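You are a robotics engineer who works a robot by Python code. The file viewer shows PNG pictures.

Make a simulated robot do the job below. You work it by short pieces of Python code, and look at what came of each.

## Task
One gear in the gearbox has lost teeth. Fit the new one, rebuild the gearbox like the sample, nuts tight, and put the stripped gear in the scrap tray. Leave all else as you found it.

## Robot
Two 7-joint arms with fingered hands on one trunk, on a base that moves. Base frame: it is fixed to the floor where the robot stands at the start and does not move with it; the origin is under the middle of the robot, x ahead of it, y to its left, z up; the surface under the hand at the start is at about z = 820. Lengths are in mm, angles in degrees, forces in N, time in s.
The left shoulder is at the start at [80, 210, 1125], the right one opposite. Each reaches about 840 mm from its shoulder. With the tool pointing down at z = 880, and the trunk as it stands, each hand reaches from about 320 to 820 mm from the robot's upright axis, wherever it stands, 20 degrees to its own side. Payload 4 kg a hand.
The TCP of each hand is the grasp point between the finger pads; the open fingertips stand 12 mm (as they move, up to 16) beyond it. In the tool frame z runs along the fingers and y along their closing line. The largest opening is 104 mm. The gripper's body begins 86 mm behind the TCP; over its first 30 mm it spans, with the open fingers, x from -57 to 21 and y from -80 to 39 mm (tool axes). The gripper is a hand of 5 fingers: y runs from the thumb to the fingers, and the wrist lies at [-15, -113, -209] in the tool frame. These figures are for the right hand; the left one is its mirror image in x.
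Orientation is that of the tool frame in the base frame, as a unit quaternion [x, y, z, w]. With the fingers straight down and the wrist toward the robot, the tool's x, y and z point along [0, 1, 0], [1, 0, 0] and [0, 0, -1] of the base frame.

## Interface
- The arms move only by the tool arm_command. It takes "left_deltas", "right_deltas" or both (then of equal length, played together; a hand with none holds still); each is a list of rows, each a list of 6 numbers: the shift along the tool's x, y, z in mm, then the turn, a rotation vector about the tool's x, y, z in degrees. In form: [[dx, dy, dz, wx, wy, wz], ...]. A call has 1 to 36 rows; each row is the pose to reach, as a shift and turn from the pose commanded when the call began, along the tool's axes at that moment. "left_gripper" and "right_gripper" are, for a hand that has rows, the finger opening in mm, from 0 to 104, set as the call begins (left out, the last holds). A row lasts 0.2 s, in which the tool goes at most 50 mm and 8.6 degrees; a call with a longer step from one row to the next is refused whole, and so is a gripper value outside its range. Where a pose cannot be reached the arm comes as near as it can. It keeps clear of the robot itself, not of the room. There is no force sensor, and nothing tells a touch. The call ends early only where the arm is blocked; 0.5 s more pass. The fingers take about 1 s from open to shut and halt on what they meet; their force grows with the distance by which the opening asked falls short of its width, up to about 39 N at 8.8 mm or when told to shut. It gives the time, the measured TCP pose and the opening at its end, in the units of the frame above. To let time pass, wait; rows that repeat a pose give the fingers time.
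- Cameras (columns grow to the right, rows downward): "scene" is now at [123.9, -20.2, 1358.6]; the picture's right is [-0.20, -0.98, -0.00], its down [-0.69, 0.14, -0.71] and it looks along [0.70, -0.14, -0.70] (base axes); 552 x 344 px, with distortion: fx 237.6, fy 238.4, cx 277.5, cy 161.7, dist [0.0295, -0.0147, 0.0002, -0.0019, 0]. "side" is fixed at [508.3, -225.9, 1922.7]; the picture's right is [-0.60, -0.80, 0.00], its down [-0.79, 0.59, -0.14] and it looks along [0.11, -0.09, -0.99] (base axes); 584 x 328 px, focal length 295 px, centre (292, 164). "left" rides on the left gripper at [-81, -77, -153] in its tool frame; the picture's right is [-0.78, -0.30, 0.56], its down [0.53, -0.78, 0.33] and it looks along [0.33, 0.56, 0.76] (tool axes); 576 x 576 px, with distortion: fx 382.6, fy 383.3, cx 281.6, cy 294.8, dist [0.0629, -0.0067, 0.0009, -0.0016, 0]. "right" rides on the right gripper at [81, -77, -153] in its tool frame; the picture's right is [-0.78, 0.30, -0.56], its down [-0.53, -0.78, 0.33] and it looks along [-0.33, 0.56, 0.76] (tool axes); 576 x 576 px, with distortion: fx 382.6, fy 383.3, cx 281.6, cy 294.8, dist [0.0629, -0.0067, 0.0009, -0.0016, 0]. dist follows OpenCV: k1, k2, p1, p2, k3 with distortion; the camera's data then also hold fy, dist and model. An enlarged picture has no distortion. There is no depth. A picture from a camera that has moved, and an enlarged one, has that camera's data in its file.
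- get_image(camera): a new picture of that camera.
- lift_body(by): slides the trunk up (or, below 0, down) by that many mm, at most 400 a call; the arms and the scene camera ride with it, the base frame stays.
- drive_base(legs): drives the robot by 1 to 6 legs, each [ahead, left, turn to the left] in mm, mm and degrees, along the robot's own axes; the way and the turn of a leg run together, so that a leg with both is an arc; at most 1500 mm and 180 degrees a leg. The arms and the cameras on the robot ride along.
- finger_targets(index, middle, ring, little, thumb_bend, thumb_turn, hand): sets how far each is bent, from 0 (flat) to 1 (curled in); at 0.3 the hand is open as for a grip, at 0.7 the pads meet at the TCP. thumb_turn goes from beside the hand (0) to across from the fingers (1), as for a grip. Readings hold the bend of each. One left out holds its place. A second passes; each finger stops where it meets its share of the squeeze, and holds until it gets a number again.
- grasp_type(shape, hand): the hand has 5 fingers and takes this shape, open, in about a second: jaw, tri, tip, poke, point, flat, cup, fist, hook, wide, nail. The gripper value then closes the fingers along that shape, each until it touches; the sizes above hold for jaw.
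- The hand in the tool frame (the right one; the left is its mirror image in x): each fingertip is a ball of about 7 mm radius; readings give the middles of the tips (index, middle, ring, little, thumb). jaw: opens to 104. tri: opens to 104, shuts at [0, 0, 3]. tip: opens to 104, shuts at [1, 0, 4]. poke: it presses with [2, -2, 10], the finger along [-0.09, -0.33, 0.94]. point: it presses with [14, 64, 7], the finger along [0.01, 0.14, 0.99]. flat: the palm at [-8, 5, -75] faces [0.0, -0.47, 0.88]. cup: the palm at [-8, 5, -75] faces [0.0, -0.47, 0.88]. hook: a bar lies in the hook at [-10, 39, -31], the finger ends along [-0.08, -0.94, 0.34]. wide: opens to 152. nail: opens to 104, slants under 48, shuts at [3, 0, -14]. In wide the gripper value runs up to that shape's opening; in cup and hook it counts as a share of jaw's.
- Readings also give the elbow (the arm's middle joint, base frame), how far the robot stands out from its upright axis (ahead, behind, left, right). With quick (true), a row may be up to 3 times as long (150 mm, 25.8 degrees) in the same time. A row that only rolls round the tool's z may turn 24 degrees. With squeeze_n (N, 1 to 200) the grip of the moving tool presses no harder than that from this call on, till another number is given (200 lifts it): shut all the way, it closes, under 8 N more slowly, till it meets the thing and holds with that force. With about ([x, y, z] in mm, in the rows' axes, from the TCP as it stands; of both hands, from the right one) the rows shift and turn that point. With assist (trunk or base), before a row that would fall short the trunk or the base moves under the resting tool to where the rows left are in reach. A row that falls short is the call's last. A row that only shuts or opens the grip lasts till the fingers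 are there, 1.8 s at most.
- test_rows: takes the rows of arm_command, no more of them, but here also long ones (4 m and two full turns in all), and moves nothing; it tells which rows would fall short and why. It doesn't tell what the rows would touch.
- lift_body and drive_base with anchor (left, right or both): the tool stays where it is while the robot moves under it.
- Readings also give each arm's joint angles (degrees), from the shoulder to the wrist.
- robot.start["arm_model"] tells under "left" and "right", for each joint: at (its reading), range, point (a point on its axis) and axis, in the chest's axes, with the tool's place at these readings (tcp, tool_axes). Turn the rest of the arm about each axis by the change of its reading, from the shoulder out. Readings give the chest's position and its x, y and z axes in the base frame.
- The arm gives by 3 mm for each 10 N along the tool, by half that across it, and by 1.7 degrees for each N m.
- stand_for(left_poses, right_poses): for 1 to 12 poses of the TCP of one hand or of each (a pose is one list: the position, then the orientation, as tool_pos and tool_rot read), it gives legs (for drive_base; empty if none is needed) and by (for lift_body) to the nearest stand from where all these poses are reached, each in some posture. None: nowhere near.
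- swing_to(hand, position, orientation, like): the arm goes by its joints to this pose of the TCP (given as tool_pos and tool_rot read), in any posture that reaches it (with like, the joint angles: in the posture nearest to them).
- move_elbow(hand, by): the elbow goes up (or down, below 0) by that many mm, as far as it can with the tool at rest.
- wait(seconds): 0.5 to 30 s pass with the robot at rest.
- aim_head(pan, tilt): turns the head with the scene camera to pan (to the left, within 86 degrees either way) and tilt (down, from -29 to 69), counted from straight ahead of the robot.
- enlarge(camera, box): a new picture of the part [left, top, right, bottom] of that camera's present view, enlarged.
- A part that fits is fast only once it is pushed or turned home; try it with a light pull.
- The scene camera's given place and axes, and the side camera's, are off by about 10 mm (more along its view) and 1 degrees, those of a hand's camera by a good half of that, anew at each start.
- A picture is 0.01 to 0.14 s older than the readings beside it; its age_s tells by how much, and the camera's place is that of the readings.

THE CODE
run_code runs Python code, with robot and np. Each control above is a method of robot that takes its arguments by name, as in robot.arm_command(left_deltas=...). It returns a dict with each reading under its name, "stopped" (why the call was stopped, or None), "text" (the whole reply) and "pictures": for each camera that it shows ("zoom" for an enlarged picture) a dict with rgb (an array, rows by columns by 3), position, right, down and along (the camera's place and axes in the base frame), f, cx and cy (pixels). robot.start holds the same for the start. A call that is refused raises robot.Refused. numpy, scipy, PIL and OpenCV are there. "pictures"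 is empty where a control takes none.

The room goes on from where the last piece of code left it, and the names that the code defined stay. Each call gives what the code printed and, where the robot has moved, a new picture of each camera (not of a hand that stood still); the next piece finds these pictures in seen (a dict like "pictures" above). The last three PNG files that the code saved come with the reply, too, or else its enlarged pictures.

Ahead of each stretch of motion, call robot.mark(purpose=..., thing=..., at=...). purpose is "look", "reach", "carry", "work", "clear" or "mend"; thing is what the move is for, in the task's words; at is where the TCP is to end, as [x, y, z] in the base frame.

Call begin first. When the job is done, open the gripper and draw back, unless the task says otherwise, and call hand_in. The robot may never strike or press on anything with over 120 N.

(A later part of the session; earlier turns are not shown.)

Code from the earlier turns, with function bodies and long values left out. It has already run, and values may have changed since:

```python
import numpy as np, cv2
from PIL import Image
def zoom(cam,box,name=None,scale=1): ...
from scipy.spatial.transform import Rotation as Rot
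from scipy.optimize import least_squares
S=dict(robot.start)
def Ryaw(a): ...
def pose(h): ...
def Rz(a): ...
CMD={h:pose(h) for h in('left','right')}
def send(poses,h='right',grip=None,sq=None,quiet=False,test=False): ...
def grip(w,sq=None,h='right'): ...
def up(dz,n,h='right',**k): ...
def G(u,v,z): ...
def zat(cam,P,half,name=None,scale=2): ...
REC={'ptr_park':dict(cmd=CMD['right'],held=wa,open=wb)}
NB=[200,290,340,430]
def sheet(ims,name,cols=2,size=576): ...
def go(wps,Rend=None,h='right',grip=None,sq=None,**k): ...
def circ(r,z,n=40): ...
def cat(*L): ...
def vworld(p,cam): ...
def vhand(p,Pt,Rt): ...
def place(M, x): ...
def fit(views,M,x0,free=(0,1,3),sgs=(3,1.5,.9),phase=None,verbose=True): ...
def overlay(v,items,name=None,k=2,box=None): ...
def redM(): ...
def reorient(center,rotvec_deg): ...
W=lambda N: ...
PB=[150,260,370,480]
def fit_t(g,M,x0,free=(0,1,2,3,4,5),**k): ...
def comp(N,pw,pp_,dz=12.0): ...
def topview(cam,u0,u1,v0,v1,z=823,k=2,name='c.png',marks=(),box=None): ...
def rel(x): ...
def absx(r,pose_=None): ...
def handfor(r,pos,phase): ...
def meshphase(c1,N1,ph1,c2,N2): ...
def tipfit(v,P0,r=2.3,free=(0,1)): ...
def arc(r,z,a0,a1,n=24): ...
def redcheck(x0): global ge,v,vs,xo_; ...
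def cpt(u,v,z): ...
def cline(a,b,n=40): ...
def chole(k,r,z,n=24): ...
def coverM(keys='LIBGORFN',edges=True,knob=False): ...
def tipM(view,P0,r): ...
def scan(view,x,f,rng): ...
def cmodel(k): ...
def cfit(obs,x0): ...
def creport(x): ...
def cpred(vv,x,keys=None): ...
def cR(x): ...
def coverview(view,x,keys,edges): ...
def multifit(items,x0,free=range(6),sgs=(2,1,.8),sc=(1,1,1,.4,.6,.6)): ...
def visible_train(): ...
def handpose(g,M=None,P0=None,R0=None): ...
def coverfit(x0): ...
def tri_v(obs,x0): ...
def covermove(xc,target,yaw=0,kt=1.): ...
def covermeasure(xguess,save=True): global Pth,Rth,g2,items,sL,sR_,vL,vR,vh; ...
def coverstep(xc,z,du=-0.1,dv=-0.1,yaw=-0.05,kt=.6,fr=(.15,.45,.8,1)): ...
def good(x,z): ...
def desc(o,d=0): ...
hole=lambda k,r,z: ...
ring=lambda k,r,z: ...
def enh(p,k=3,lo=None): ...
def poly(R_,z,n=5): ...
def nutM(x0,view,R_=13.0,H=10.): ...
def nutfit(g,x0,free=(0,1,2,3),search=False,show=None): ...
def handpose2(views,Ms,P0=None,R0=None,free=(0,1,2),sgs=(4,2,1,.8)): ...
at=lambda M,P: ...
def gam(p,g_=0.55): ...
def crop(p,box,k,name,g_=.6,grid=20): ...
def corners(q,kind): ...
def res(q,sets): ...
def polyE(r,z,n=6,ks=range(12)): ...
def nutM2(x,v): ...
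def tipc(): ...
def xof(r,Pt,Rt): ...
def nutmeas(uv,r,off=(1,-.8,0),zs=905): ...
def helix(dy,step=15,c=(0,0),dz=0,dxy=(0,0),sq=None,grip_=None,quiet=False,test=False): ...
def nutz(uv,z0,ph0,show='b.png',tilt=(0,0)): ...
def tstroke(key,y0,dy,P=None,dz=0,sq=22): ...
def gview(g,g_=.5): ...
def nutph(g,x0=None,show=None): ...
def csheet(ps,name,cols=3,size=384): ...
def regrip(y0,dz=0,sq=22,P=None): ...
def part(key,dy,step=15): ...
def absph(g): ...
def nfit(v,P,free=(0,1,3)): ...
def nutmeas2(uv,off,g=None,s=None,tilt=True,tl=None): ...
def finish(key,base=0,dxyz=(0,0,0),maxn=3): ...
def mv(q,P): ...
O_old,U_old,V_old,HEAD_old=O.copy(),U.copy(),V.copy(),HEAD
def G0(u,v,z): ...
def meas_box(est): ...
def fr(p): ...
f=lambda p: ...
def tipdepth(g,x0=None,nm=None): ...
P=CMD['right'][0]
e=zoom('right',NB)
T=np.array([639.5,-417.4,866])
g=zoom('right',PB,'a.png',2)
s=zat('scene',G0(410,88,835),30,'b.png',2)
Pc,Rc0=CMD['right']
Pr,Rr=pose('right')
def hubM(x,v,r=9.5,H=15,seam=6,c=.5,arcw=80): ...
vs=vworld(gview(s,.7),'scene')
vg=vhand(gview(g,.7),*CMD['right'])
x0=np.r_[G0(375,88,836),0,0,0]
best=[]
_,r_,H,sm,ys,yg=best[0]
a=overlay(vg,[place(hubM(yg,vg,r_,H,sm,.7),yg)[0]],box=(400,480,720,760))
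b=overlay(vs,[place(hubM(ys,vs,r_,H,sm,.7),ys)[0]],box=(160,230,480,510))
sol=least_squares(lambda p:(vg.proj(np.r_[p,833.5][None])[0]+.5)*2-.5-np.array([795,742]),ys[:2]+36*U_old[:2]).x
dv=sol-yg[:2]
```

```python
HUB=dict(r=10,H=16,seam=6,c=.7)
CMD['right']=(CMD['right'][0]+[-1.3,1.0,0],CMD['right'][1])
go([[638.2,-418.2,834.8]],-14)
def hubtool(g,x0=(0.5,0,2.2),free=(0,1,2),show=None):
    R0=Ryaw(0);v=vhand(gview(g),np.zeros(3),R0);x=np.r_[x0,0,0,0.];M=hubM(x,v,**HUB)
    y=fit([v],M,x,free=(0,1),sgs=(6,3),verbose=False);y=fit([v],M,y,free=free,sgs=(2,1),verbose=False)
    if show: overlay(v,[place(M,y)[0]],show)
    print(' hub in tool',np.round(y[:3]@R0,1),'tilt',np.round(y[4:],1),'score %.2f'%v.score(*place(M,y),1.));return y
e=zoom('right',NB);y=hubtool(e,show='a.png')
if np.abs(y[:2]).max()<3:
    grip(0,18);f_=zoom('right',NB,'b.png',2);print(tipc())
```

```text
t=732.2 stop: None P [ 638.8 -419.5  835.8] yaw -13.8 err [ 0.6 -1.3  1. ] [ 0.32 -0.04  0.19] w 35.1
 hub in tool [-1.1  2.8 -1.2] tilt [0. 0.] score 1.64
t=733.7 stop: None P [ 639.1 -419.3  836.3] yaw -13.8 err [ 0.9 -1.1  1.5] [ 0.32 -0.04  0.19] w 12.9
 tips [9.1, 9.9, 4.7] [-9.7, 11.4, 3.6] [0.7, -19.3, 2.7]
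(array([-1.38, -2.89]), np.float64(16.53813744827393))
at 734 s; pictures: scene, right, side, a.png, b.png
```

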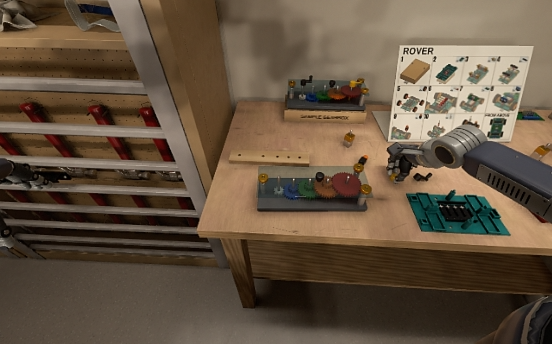

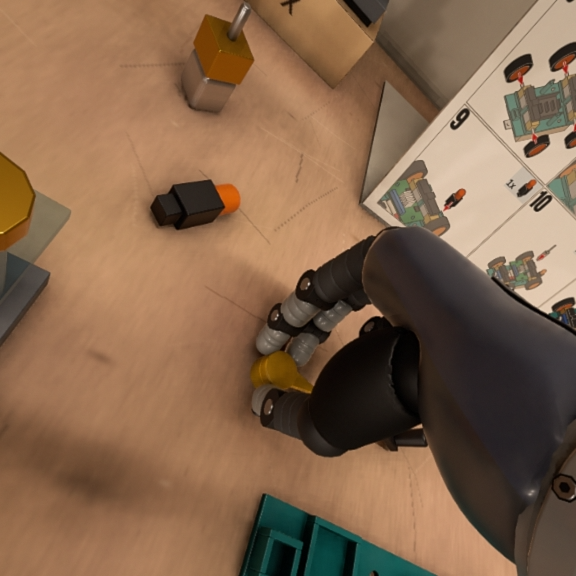

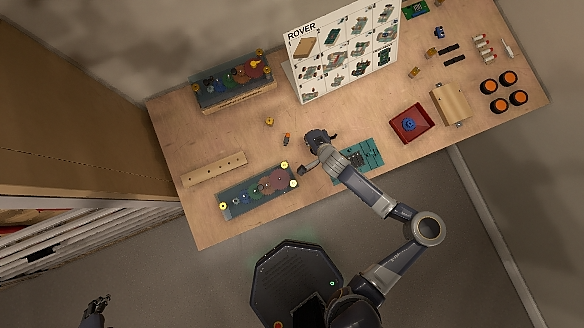

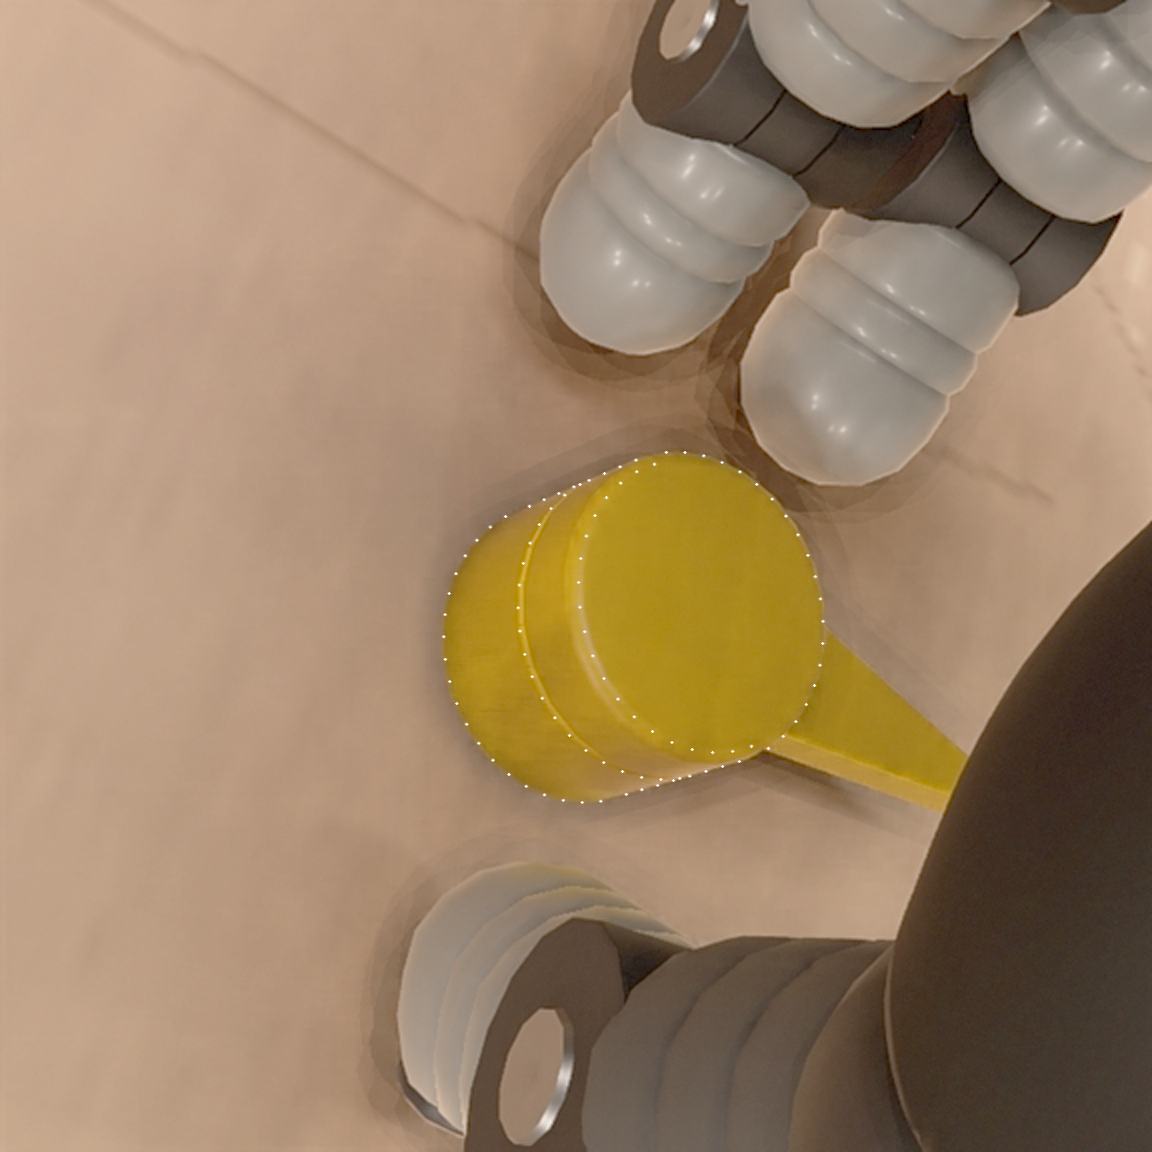

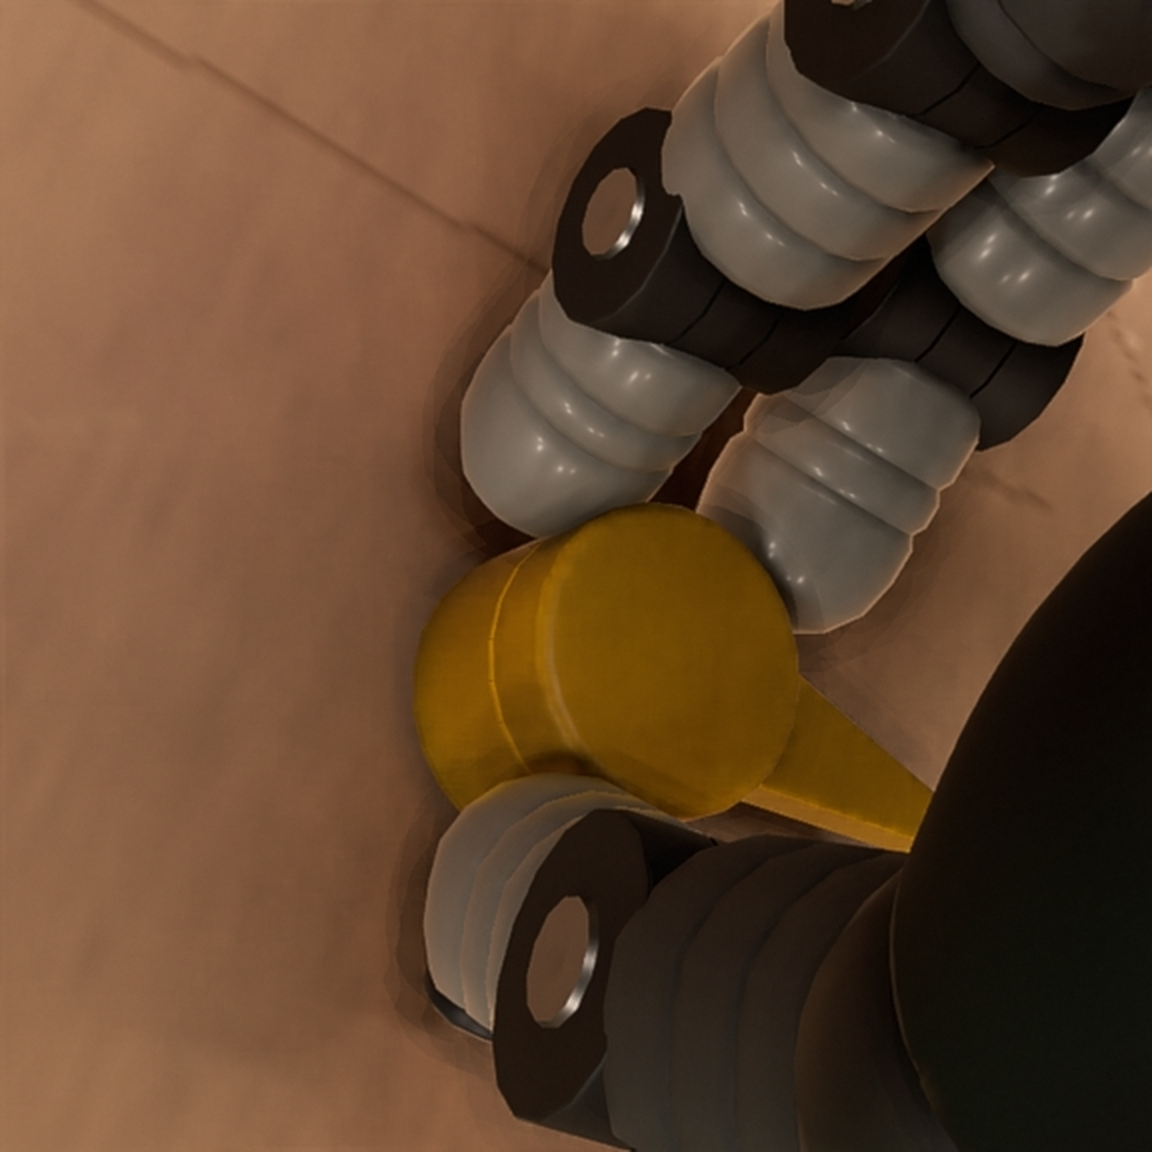

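```python
yt=hubtool(f_,x0=(-2.5,-1.2,1.5))
SO=G(215.8,0,0);T=SO-Ryaw(-11.4)@np.r_[-1.2,-2.3,0]+[0,0,921]
robot.mark(purpose='carry',thing='pointer',at=[float(a) for a in T+[0,0,-14]])
P=CMD['right'][0]
go([P+[0,0,100],[T[0],T[1],935],T],-11.4,rs=(.15,.9),vmax=32,rnd=20)
print(S['right_joint angles'],S['right_elbow'],tipc())
g=zoom('right',NB,'a.png',2);s=zat('scene',G(215.8,0,908),20,'b.png',2);w=zoom('right',[30,150,456,576],'c.png',2)
```

```text
hub in tool [-0.4 -1.5 -1.2] tilt [0. 0.] score 1.51
t=736.3 stop: None P [ 610.3 -247.3  921. ] yaw -11.4 err [ 1.17 -0.9   0.  ] [-0.07  0.09  0.04] w 11.4
[67.0, 97.2, -92.7, 111.6, 62.9, -65.9, 64.1] [290.7, -459.5, 1160.9] (array([-1.28, -0.3 ]), np.float64(14.551128317583002))
at 736 s; pictures: scene, right, side, a.png, b.png, c.png
```

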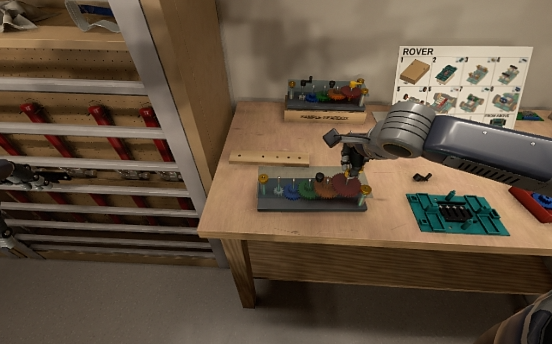

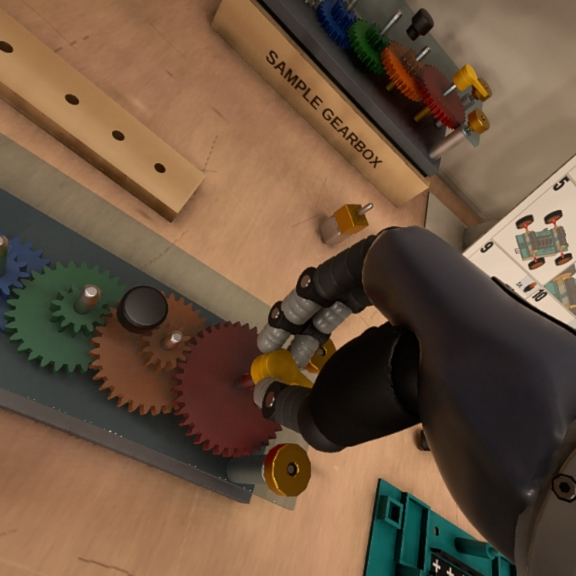

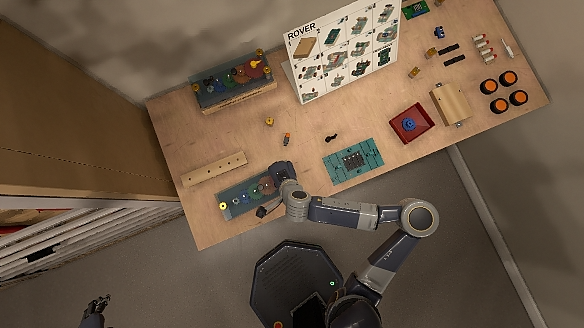

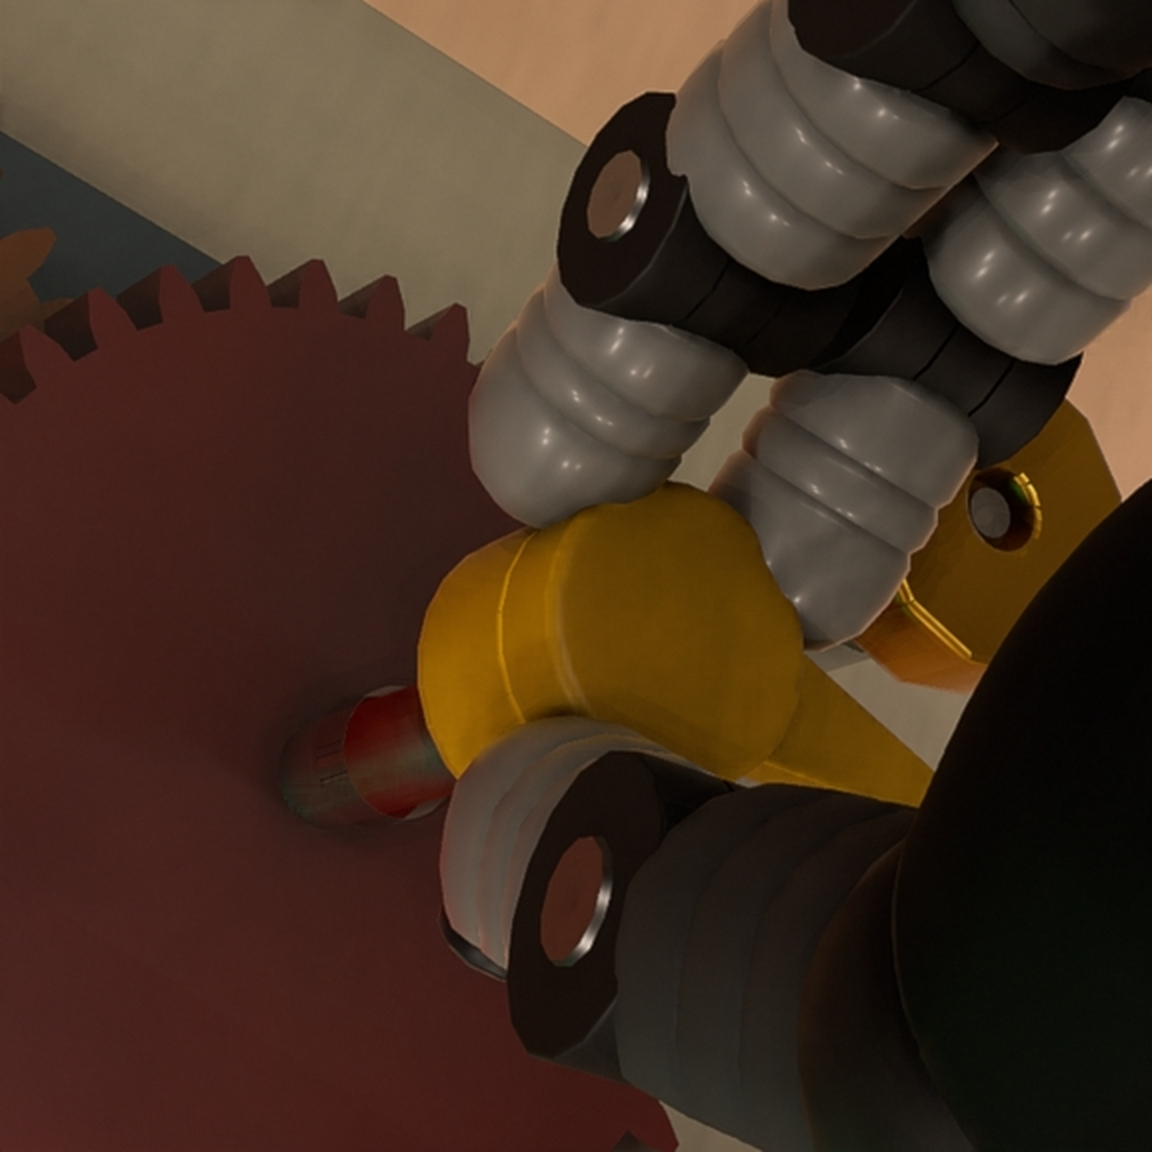

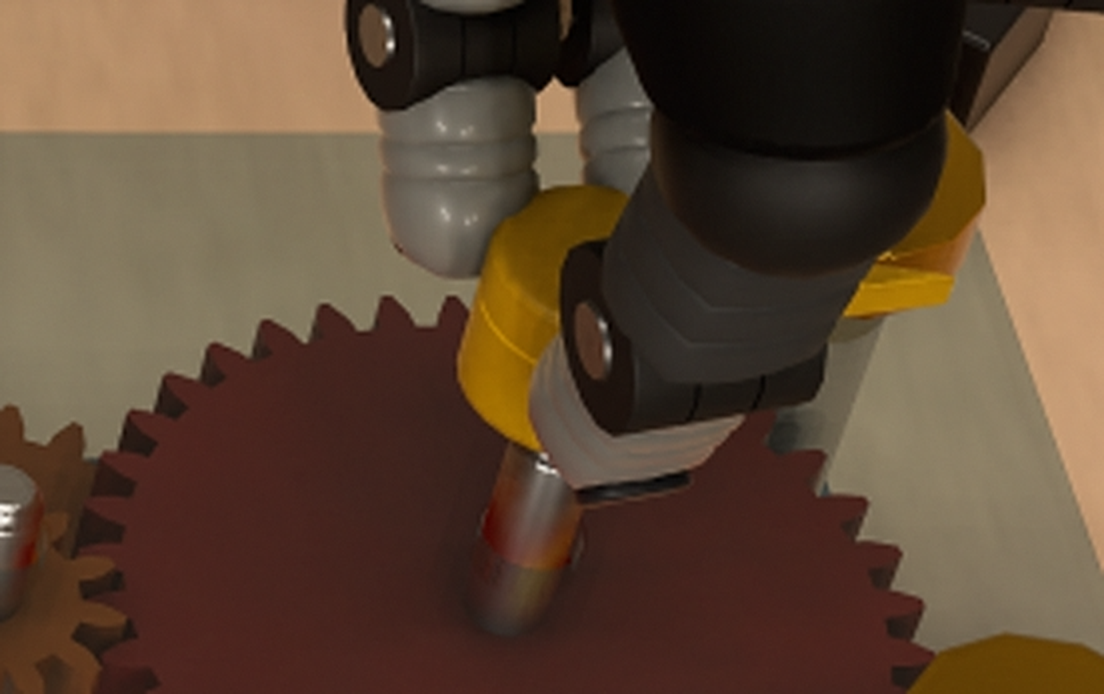

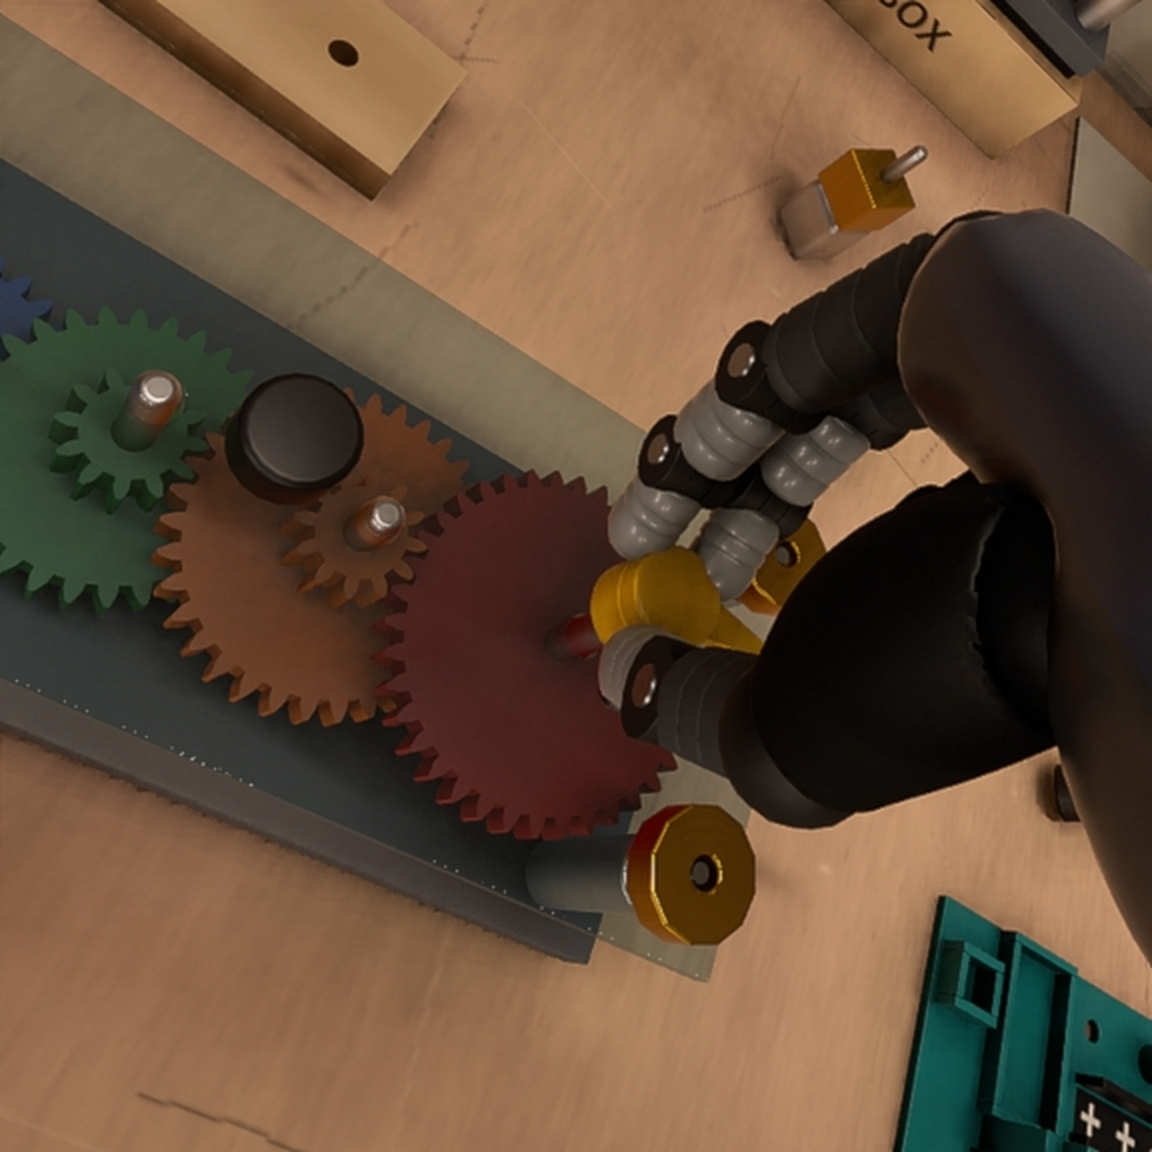

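```python
def sides(v,P,r,z0,z1,n=10):
    C=v.P-P;a=np.arctan2(C[1],C[0]);L=[]
    for sg in(-1,1):
        b=a+sg*np.radians(89);L.append((np.c_[np.full(n,r*np.cos(b)),np.full(n,r*np.sin(b)),np.linspace(z0,z1,n)],np.tile([0,0,1.],(n,1))))
    return cat(*L)
def vis(M,x,v,mask):
    a=v.proj(place(M,x)[0]);ij=np.clip(np.round(a).astype(int),0,np.array(mask.shape[::-1])-1);m=mask[ij[:,1],ij[:,0]]>0
    return M[0][m],M[1][m]
Pr,Rr=pose('right');Rc1=CMD['right'][1]
v0=vhand(w,CMD['right'][0],Rc1);xN=np.r_[G(251.2,-36,901),7.4+15,0,0]
MW=cat(place(nutM2(xN,v0),xN),at(circ(2.4,0,20),G(119.8,0,894.5)),at(circ(2.4,0,20),G(165.8,0,894.5)))
Ph,Rh,(vw,)=handpose2([gview(w,.7)],[MW],P0=CMD['right'][0],R0=Rc1,free=(0,1,2),sgs=(3,1.5,.9))
vg=vhand(gview(g,.6),Ph,Rh);vs=vworld(gview(s,.6),'scene')
yt=hubtool(g,x0=(-1,-.5,1.2));x=np.r_[Ph+Rh@(yt[:3]@Ryaw(0)),0,0,0]
def fingermask(p):
    im=p['rgb'].astype(float);yel=((im[...,0]-im[...,2])/(im[...,0]+1)>.6)&(im[...,1]>.45*im[...,0])
    return cv2.dilate(yel.astype(np.uint8),np.ones((9,9),np.uint8))
Mg=hubM(x,vg,**HUB);Ms=vis(hubM(x,vs,**HUB),x,vs,cv2.dilate(fingermask(s),np.ones((9,9),np.uint8)))
y,sc_=multifit([(vg,Mg,1),(vs,Ms,.7)],x,free=(0,1,2),sgs=(3,2,1.2),sc=(1,1,1,1.5,2,2));print('joint',y[:3]-G(215.8,0,0),sc_)
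y,sc_=multifit([(vg,Mg,1),(vs,Ms,.7)],y,free=(0,1,2,4,5),sgs=(2,1.),sc=(1,1,1,1.5,2,2));print('tilt',y[:3]-G(215.8,0,0),y[4:],sc_,'tool',(y[:3]-Ph)@Rh)
x1=np.r_[G(215.8,0,0),0,0,0]
Sg,Ss=sides(vg,x1[:3],4,880,892),sides(vs,x1[:3],4,880,898)
ysh,sc_=multifit([(vg,Sg,1),(vs,Ss,1)],x1,free=(0,1),sgs=(2,1.2));print('shaft',ysh[:3]-G(215.8,0,0),sc_)
bot=place((np.array([[0,0,-16.]]),)*2,y)[0][0];print('bottom vs shaft',bot-ysh[:3])
a=overlay(vg,[place(Mg,y)[0],place(Sg,ysh)[0]],box=(250,420,900,900));b=overlay(vs,[place(Ms,y)[0],place(Ss,ysh)[0]],box=(350,160,900,640))
Image.fromarray(np.hstack([a,b])).save('a.png');overlay(vw,[MW[0]],'b.png')
```

```text
hand vs CMD [-1.1  -0.47  0.43] [0. 0. 0.] score 2.49
 hub in tool [-0.2 -0.4 -2. ] tilt [0. 0.] score 1.27
joint [  0.99   0.24 923.13] 2.494523161137816
tilt [  1.86   0.53 923.05] [-3.51  5.25] 2.4286951796834213 tool [ 0.37  0.41 -1.62]
shaft [ 0.25 -0.16  0.  ] 3.1012570085349083
bottom vs shaft [  0.14  -0.29 907.14]
at 736 s; pictures: a.png, b.png
```

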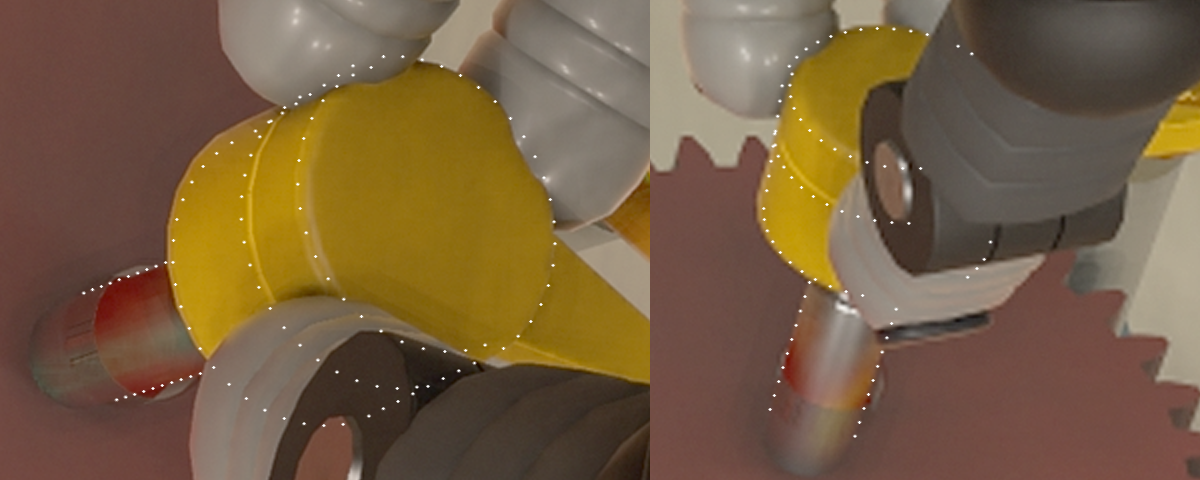

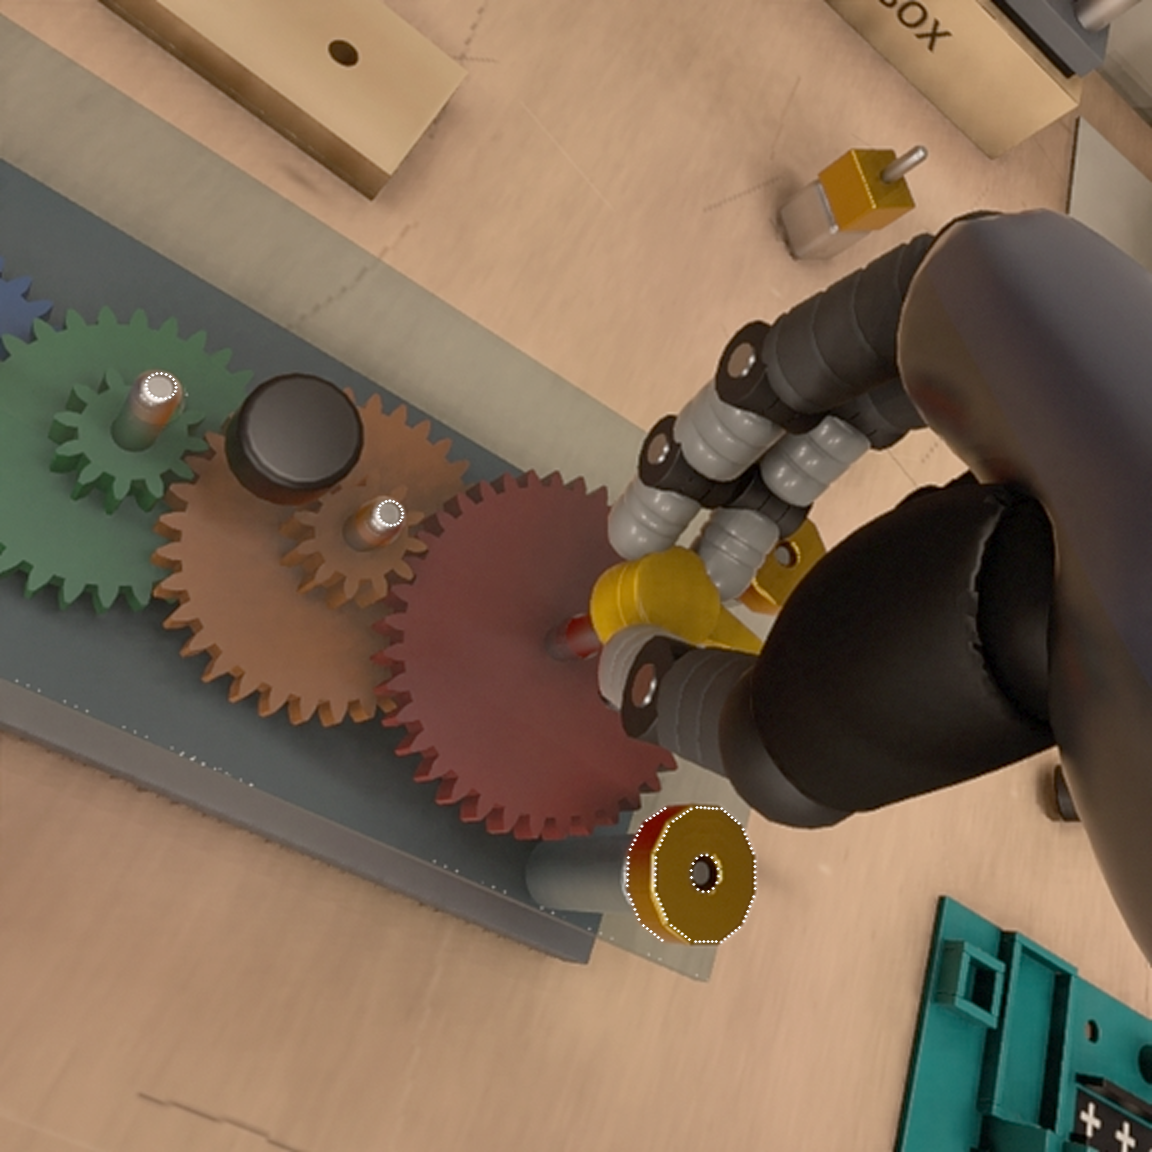

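```python
def polymask(shape,polys):
    m=np.ones(shape[:2],np.uint8)
    for p in polys: cv2.fillPoly(m,[(np.array(p)/2).astype(np.int32)],0)
    return m
mg=polymask(g['rgb'].shape,[[(440,800),(470,755),(540,708),(620,712),(745,770),(1152,770),(1152,1152),(400,1152)],[(470,470),(520,535),(600,515),(665,492),(690,440),(600,380)],[(755,530),(800,650),(900,600),(800,450)]])
ms=polymask(s['rgb'].shape,[[(640,170),(600,235),(555,250),(555,330),(525,380),(530,460),(600,520),(900,500),(900,100)]])
y0=np.r_[G(215.8,0,923.1)+[1,.24,0],0,0,0]
Mg=vis(hubM(y0,vg,**HUB,arcw=88),y0,vg,mg);Ms=vis(hubM(y0,vs,**HUB,arcw=88),y0,vs,ms)
for fr_ in((0,1,2),(0,1,2,4,5)):
    y,sc_=multifit([(vg,Mg,1),(vs,Ms,.7)],y0,free=fr_,sgs=(3,1.5,1.),sc=(1,1,1,1.5,2,2));bot=place((np.array([[0,0,-16.]]),)*2,y)[0][0]
    print(y[:3]-G(215.8,0,0),y[4:],'%.2f'%sc_,'tool',(y[:3]-Ph)@Rh,'bottom vs shaft',bot-ysh[:3])
a=overlay(vg,[place(Mg,y)[0],place(Sg,ysh)[0]],box=(250,420,900,900));b=overlay(vs,[place(Ms,y)[0],place(Ss,ysh)[0]],box=(350,160,900,640))
Image.fromarray(np.hstack([a,b])).save('a.png')
```

```text
[  1.51  -0.11 922.41] [0. 0.] 3.09 tool [-0.33  0.19 -0.98] bottom vs shaft [  1.25   0.05 906.41]
[  1.56   0.27 922.83] [-0.44  1.49] 3.15 tool [ 0.05  0.16 -1.4 ] bottom vs shaft [  0.89   0.31 906.83]
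at 736 s; pictures: a.png
```

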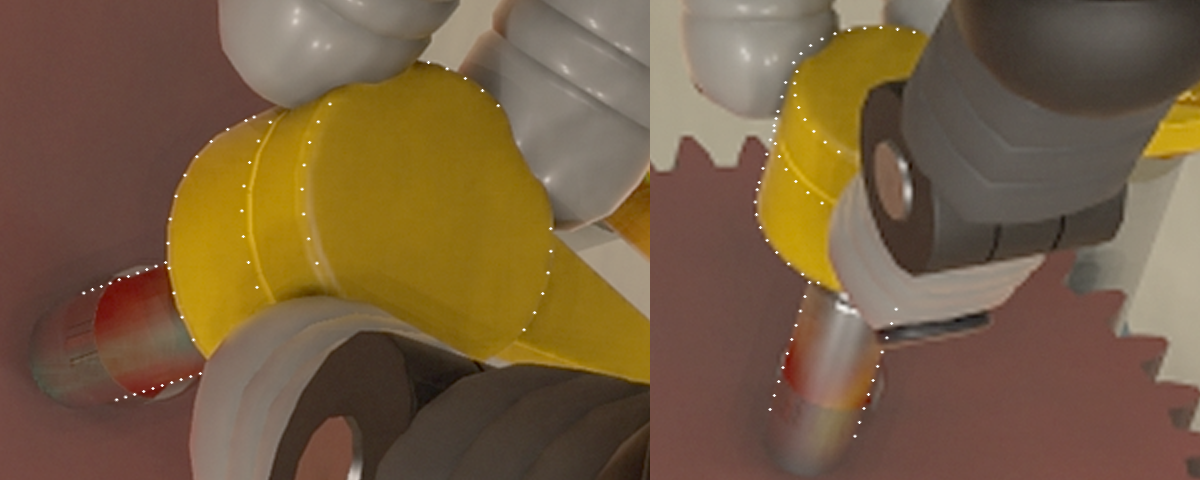

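```python
P0,R=CMD['right'];d=np.array([-1.0,-.15,0])
send([(P0+d+[0,0,-2.5],R),(P0+d+[0,0,-5.5],R),(P0+d+[0,0,-8],R)])
def hubmeas(uv,y0,mg_=None,show='a.png',zs=908):
    g=zoom('right',NB);s=zat('scene',G(*uv,zs),20);vs=vworld(gview(s,.6),'scene')
    Ms=vis(hubM(y0,vs,**HUB,arcw=88),y0,vs,cv2.dilate(fingermask(s),np.ones((5,5),np.uint8)))
    best=None
    for dz in(-2,0,2,4):
        y=fit([vs],Ms,y0+[0,0,dz,0,0,0],free=(2,),sgs=(3,1.2),verbose=False);sc=vs.score(*place(Ms,y),1.2)
        if best is None or sc>best[0]:best=(sc,y)
    y=best[1];print(' scene: hub top z %.2f score %.2f'%(y[2],best[0]))
    b=overlay(vs,[place(Ms,y)[0]],box=(350,160,900,640));a=cv2.resize(gam(g,.6),None,fx=2,fy=2,interpolation=cv2.INTER_CUBIC)[420:900,250:900]
    Image.fromarray(np.hstack([a,b])).save(show);return y,g,s
y,g1,s1=hubmeas((215.8,0),np.r_[ysh[:2],914.6,0,0,0]);print(tipc());hubtool(g1,x0=(-1,-.5,1.2));
```

```text
t=737.4 stop: None P [ 610.3 -247.2  916.5] yaw -11.4 err [ 2.17 -0.65  3.5 ] [-0.19 -0.31 -0.05] w 12.4
 scene: hub top z 919.73 score 1.41
(array([-1.09, -0.8 ]), np.float64(14.035792140233326))
 hub in tool [-1.3  0.1 -0.8] tilt [0. 0.] score 1.32
at 737 s; pictures: scene, right, side, a.png
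```

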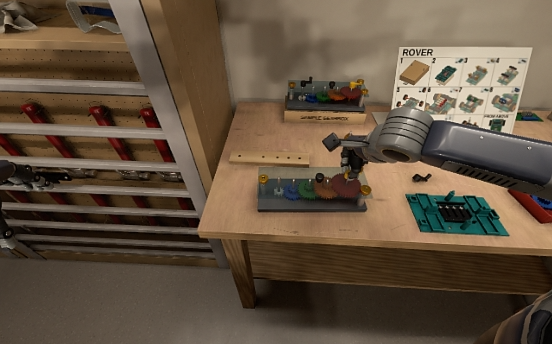

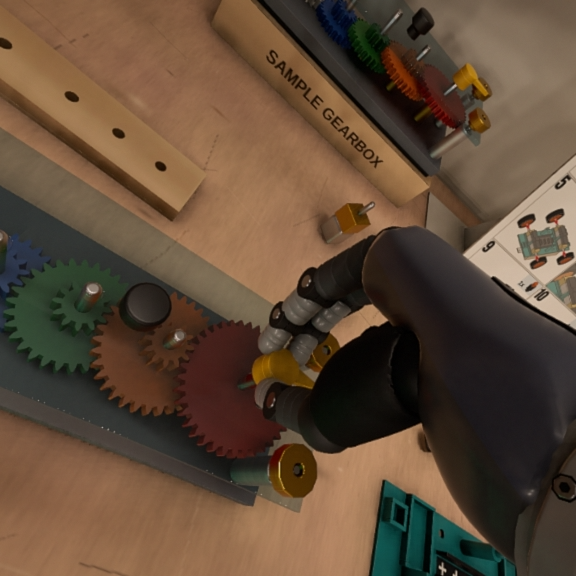

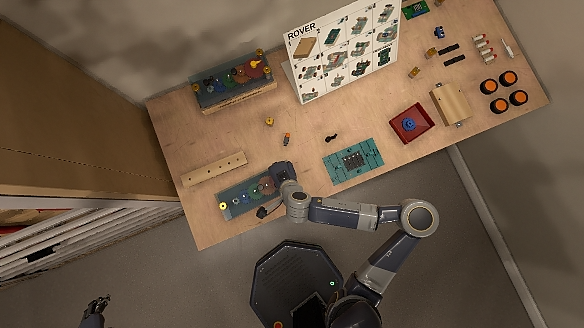

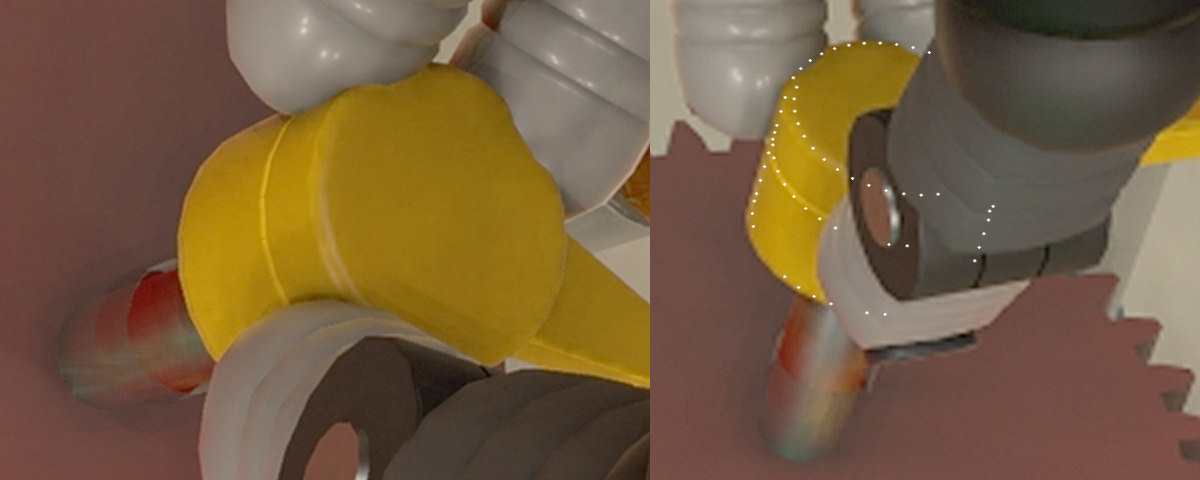

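```python
def hubfull(uv,y0,MWf,polg,pols,sh=(880,892,898),show='a.png'):
    g=zoom('right',NB);s=zat('scene',G(*uv,908),20);w=zoom('right',[30,150,456,576])
    Pr,Rr=pose('right');Rc1=Rr;P0=Pr+[-1.8,.5,0]
    Ph,Rh,(vw,)=handpose2([gview(w,.7)],[MWf(vhand(w,P0,Rc1))],P0=P0,R0=Rc1,free=(0,1,2),sgs=(3,1.5,.9))
    vg=vhand(gview(g,.6),Ph,Rh);vs=vworld(gview(s,.6),'scene')
    Mg=vis(hubM(y0,vg,**HUB,arcw=88),y0,vg,polymask(g['rgb'].shape,polg));Ms=vis(hubM(y0,vs,**HUB,arcw=88),y0,vs,polymask(s['rgb'].shape,pols))
    x1=np.r_[G(*uv,0),0,0,0];Sg,Ss=sides(vg,x1[:3],4,sh[0],sh[1]),sides(vs,x1[:3],4,sh[0],sh[2])
    ysh,sc_=multifit([(vg,Sg,1),(vs,Ss,1)],x1,free=(0,1),sgs=(2,1.2));print('shaft',ysh[:3]-G(*uv,0),'%.2f'%sc_)
    for fr_ in((0,1,2),(0,1,2,4,5)):
        y,sc_=multifit([(vg,Mg,1),(vs,Ms,.7)],y0,free=fr_,sgs=(4,2,1.),sc=(1,1,1,1.5,2,2));bot=place((np.array([[0,0,-16.]]),)*2,y)[0][0]
        print(y[:3]-G(*uv,0),y[4:],'%.2f'%sc_,'tool',(y[:3]-Ph)@Rh,'bottom vs shaft',bot-ysh[:3])
    a=overlay(vg,[place(Mg,y)[0],place(Sg,ysh)[0]],box=(250,420,900,900));b=overlay(vs,[place(Ms,y)[0],place(Ss,ysh)[0]],box=(350,160,900,640))
    Image.fromarray(np.hstack([a,b])).save(show);return y,ysh,g,s,Ph,Rh
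MWO=lambda v0:cat(place(nutM2(xN,v0),xN),at(circ(2.4,0,20),G(119.8,0,894.5)),at(circ(2.4,0,20),G(165.8,0,894.5)))
polg=[[(445,800),(480,760),(550,712),(630,716),(745,775),(1152,775),(1152,1152),(400,1152)],[(475,480),(530,545),(605,515),(675,495),(700,440),(600,380)],[(755,520),(810,650),(900,600),(800,450)]]
pols=[[(630,190),(590,255),(545,270),(545,350),(512,400),(520,480),(600,540),(900,520),(900,100)]]
y,ysh,g,s,Ph,Rh=hubfull((215.8,0),np.r_[G(215.8,0,919)+[.5,0,0],0,0,0],MWO,polg,pols)
crop(s,(420,160,760,660),2.2,'b.png')
```

```text
hand vs CMD [0.17 0.11 3.67] [0. 0. 0.] score 2.49
shaft [-0.04  0.29  0.  ] 2.64
[  1.73  -0.38 917.97] [0. 0.] 2.94 tool [-1.03  0.28 -1.3 ] bottom vs shaft [  1.77  -0.67 901.97]
[  2.48  -0.3  917.87] [-1.09  3.96] 2.98 tool [-0.8   1.   -1.19] bottom vs shaft [  1.41  -0.89 901.91]
at 737 s; pictures: a.png, b.png
```

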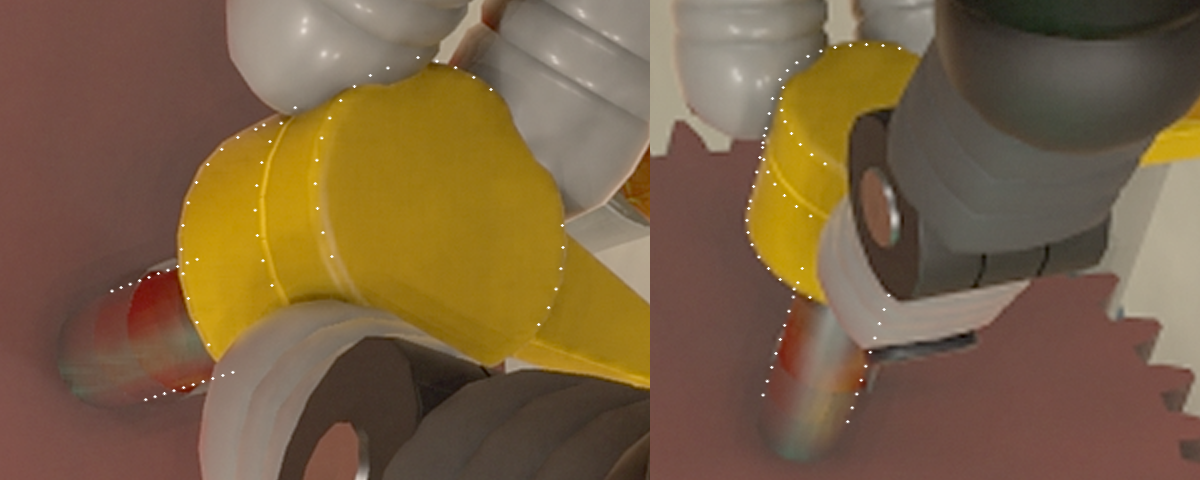

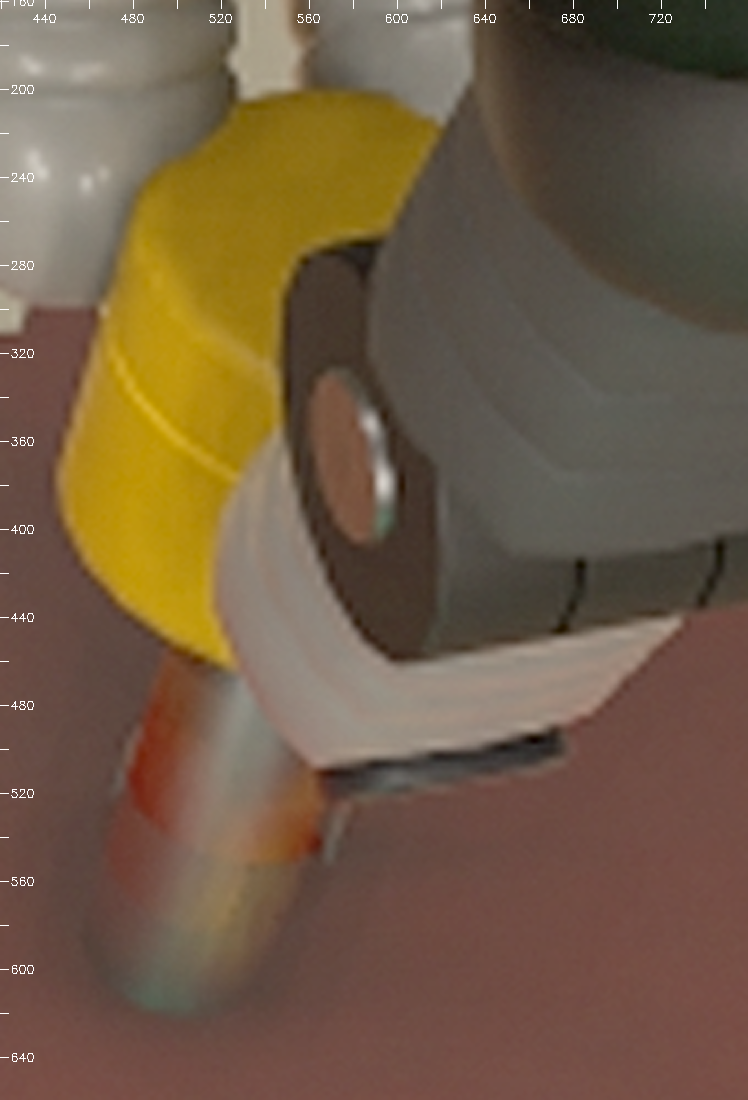

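```python
P0,R=CMD['right'];d=np.array([-1.0,.4,0])
send([(P0+[0,0,3.2],R),(P0+d+[0,0,4],R)])
y,ysh,g,s,Ph,Rh=hubfull((215.8,0),np.r_[G(215.8,0,918.8)+[.5,0,0],0,0,0],MWO,polg,pols)
```

```text
t=738.2 stop: None P [ 607.8 -246.7  918.2] yaw -11.4 err [ 0.67 -0.55  1.2 ] [-0.19 -0.31 -0.05] w 12.1
hand vs CMD [-0.65  0.58  0.83] [0. 0. 0.] score 2.49
shaft [ 0.82 -0.67  0.  ] 2.69
[  0.57  -0.34 917.94] [0. 0.] 3.02 tool [-1.71  1.1  -0.1 ] bottom vs shaft [ -0.25   0.32 901.94]
[  0.36   0.4  918.58] [-1.95  1.59] 2.98 tool [-1.02  0.74 -0.74] bottom vs shaft [ -0.9    0.52 902.59]
at 738 s; pictures: scene, side, a.png
```

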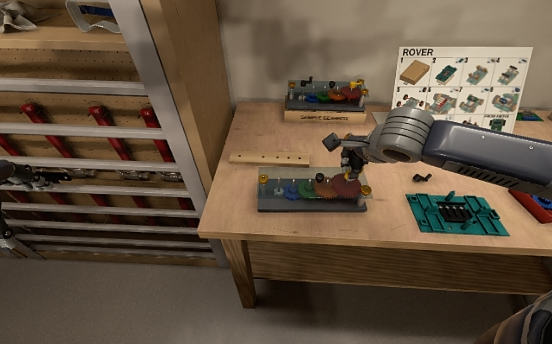

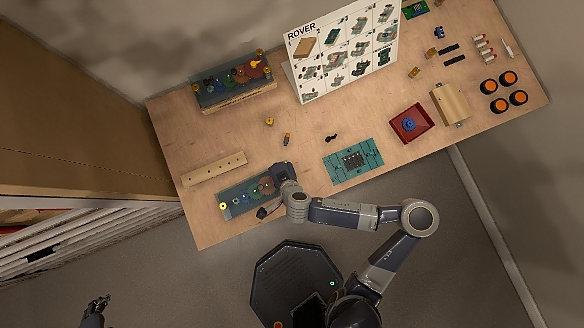

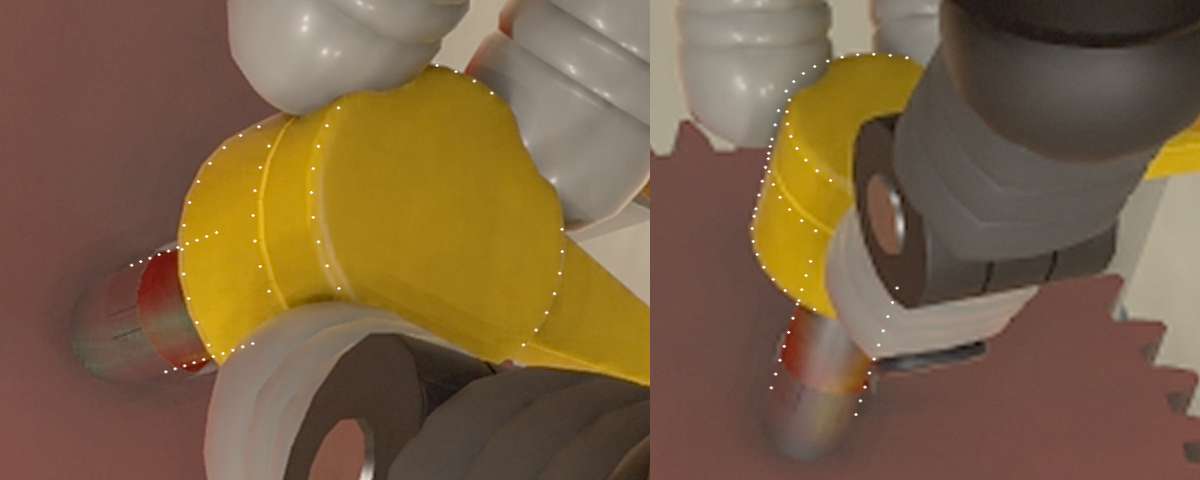

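```python
up(-5.5,3)
y,g1,s1=hubmeas((215.8,0),np.r_[G(215.8,0,914)+[.3,-.2,0],0,0,0]);print(tipc(),CMD['right'][0])
```

```text
t=738.9 stop: None P [ 607.2 -245.6  914.2] yaw -11.4 err [0.07 0.55 2.7 ] [-0.19 -0.31 -0.05] w 12.1
 scene: hub top z 913.71 score 1.56
(array([-1.19, -0.57]), np.float64(14.266359226578158)) [ 607.13 -246.15  911.5 ]
at 739 s; pictures: scene, right, side, a.png
```

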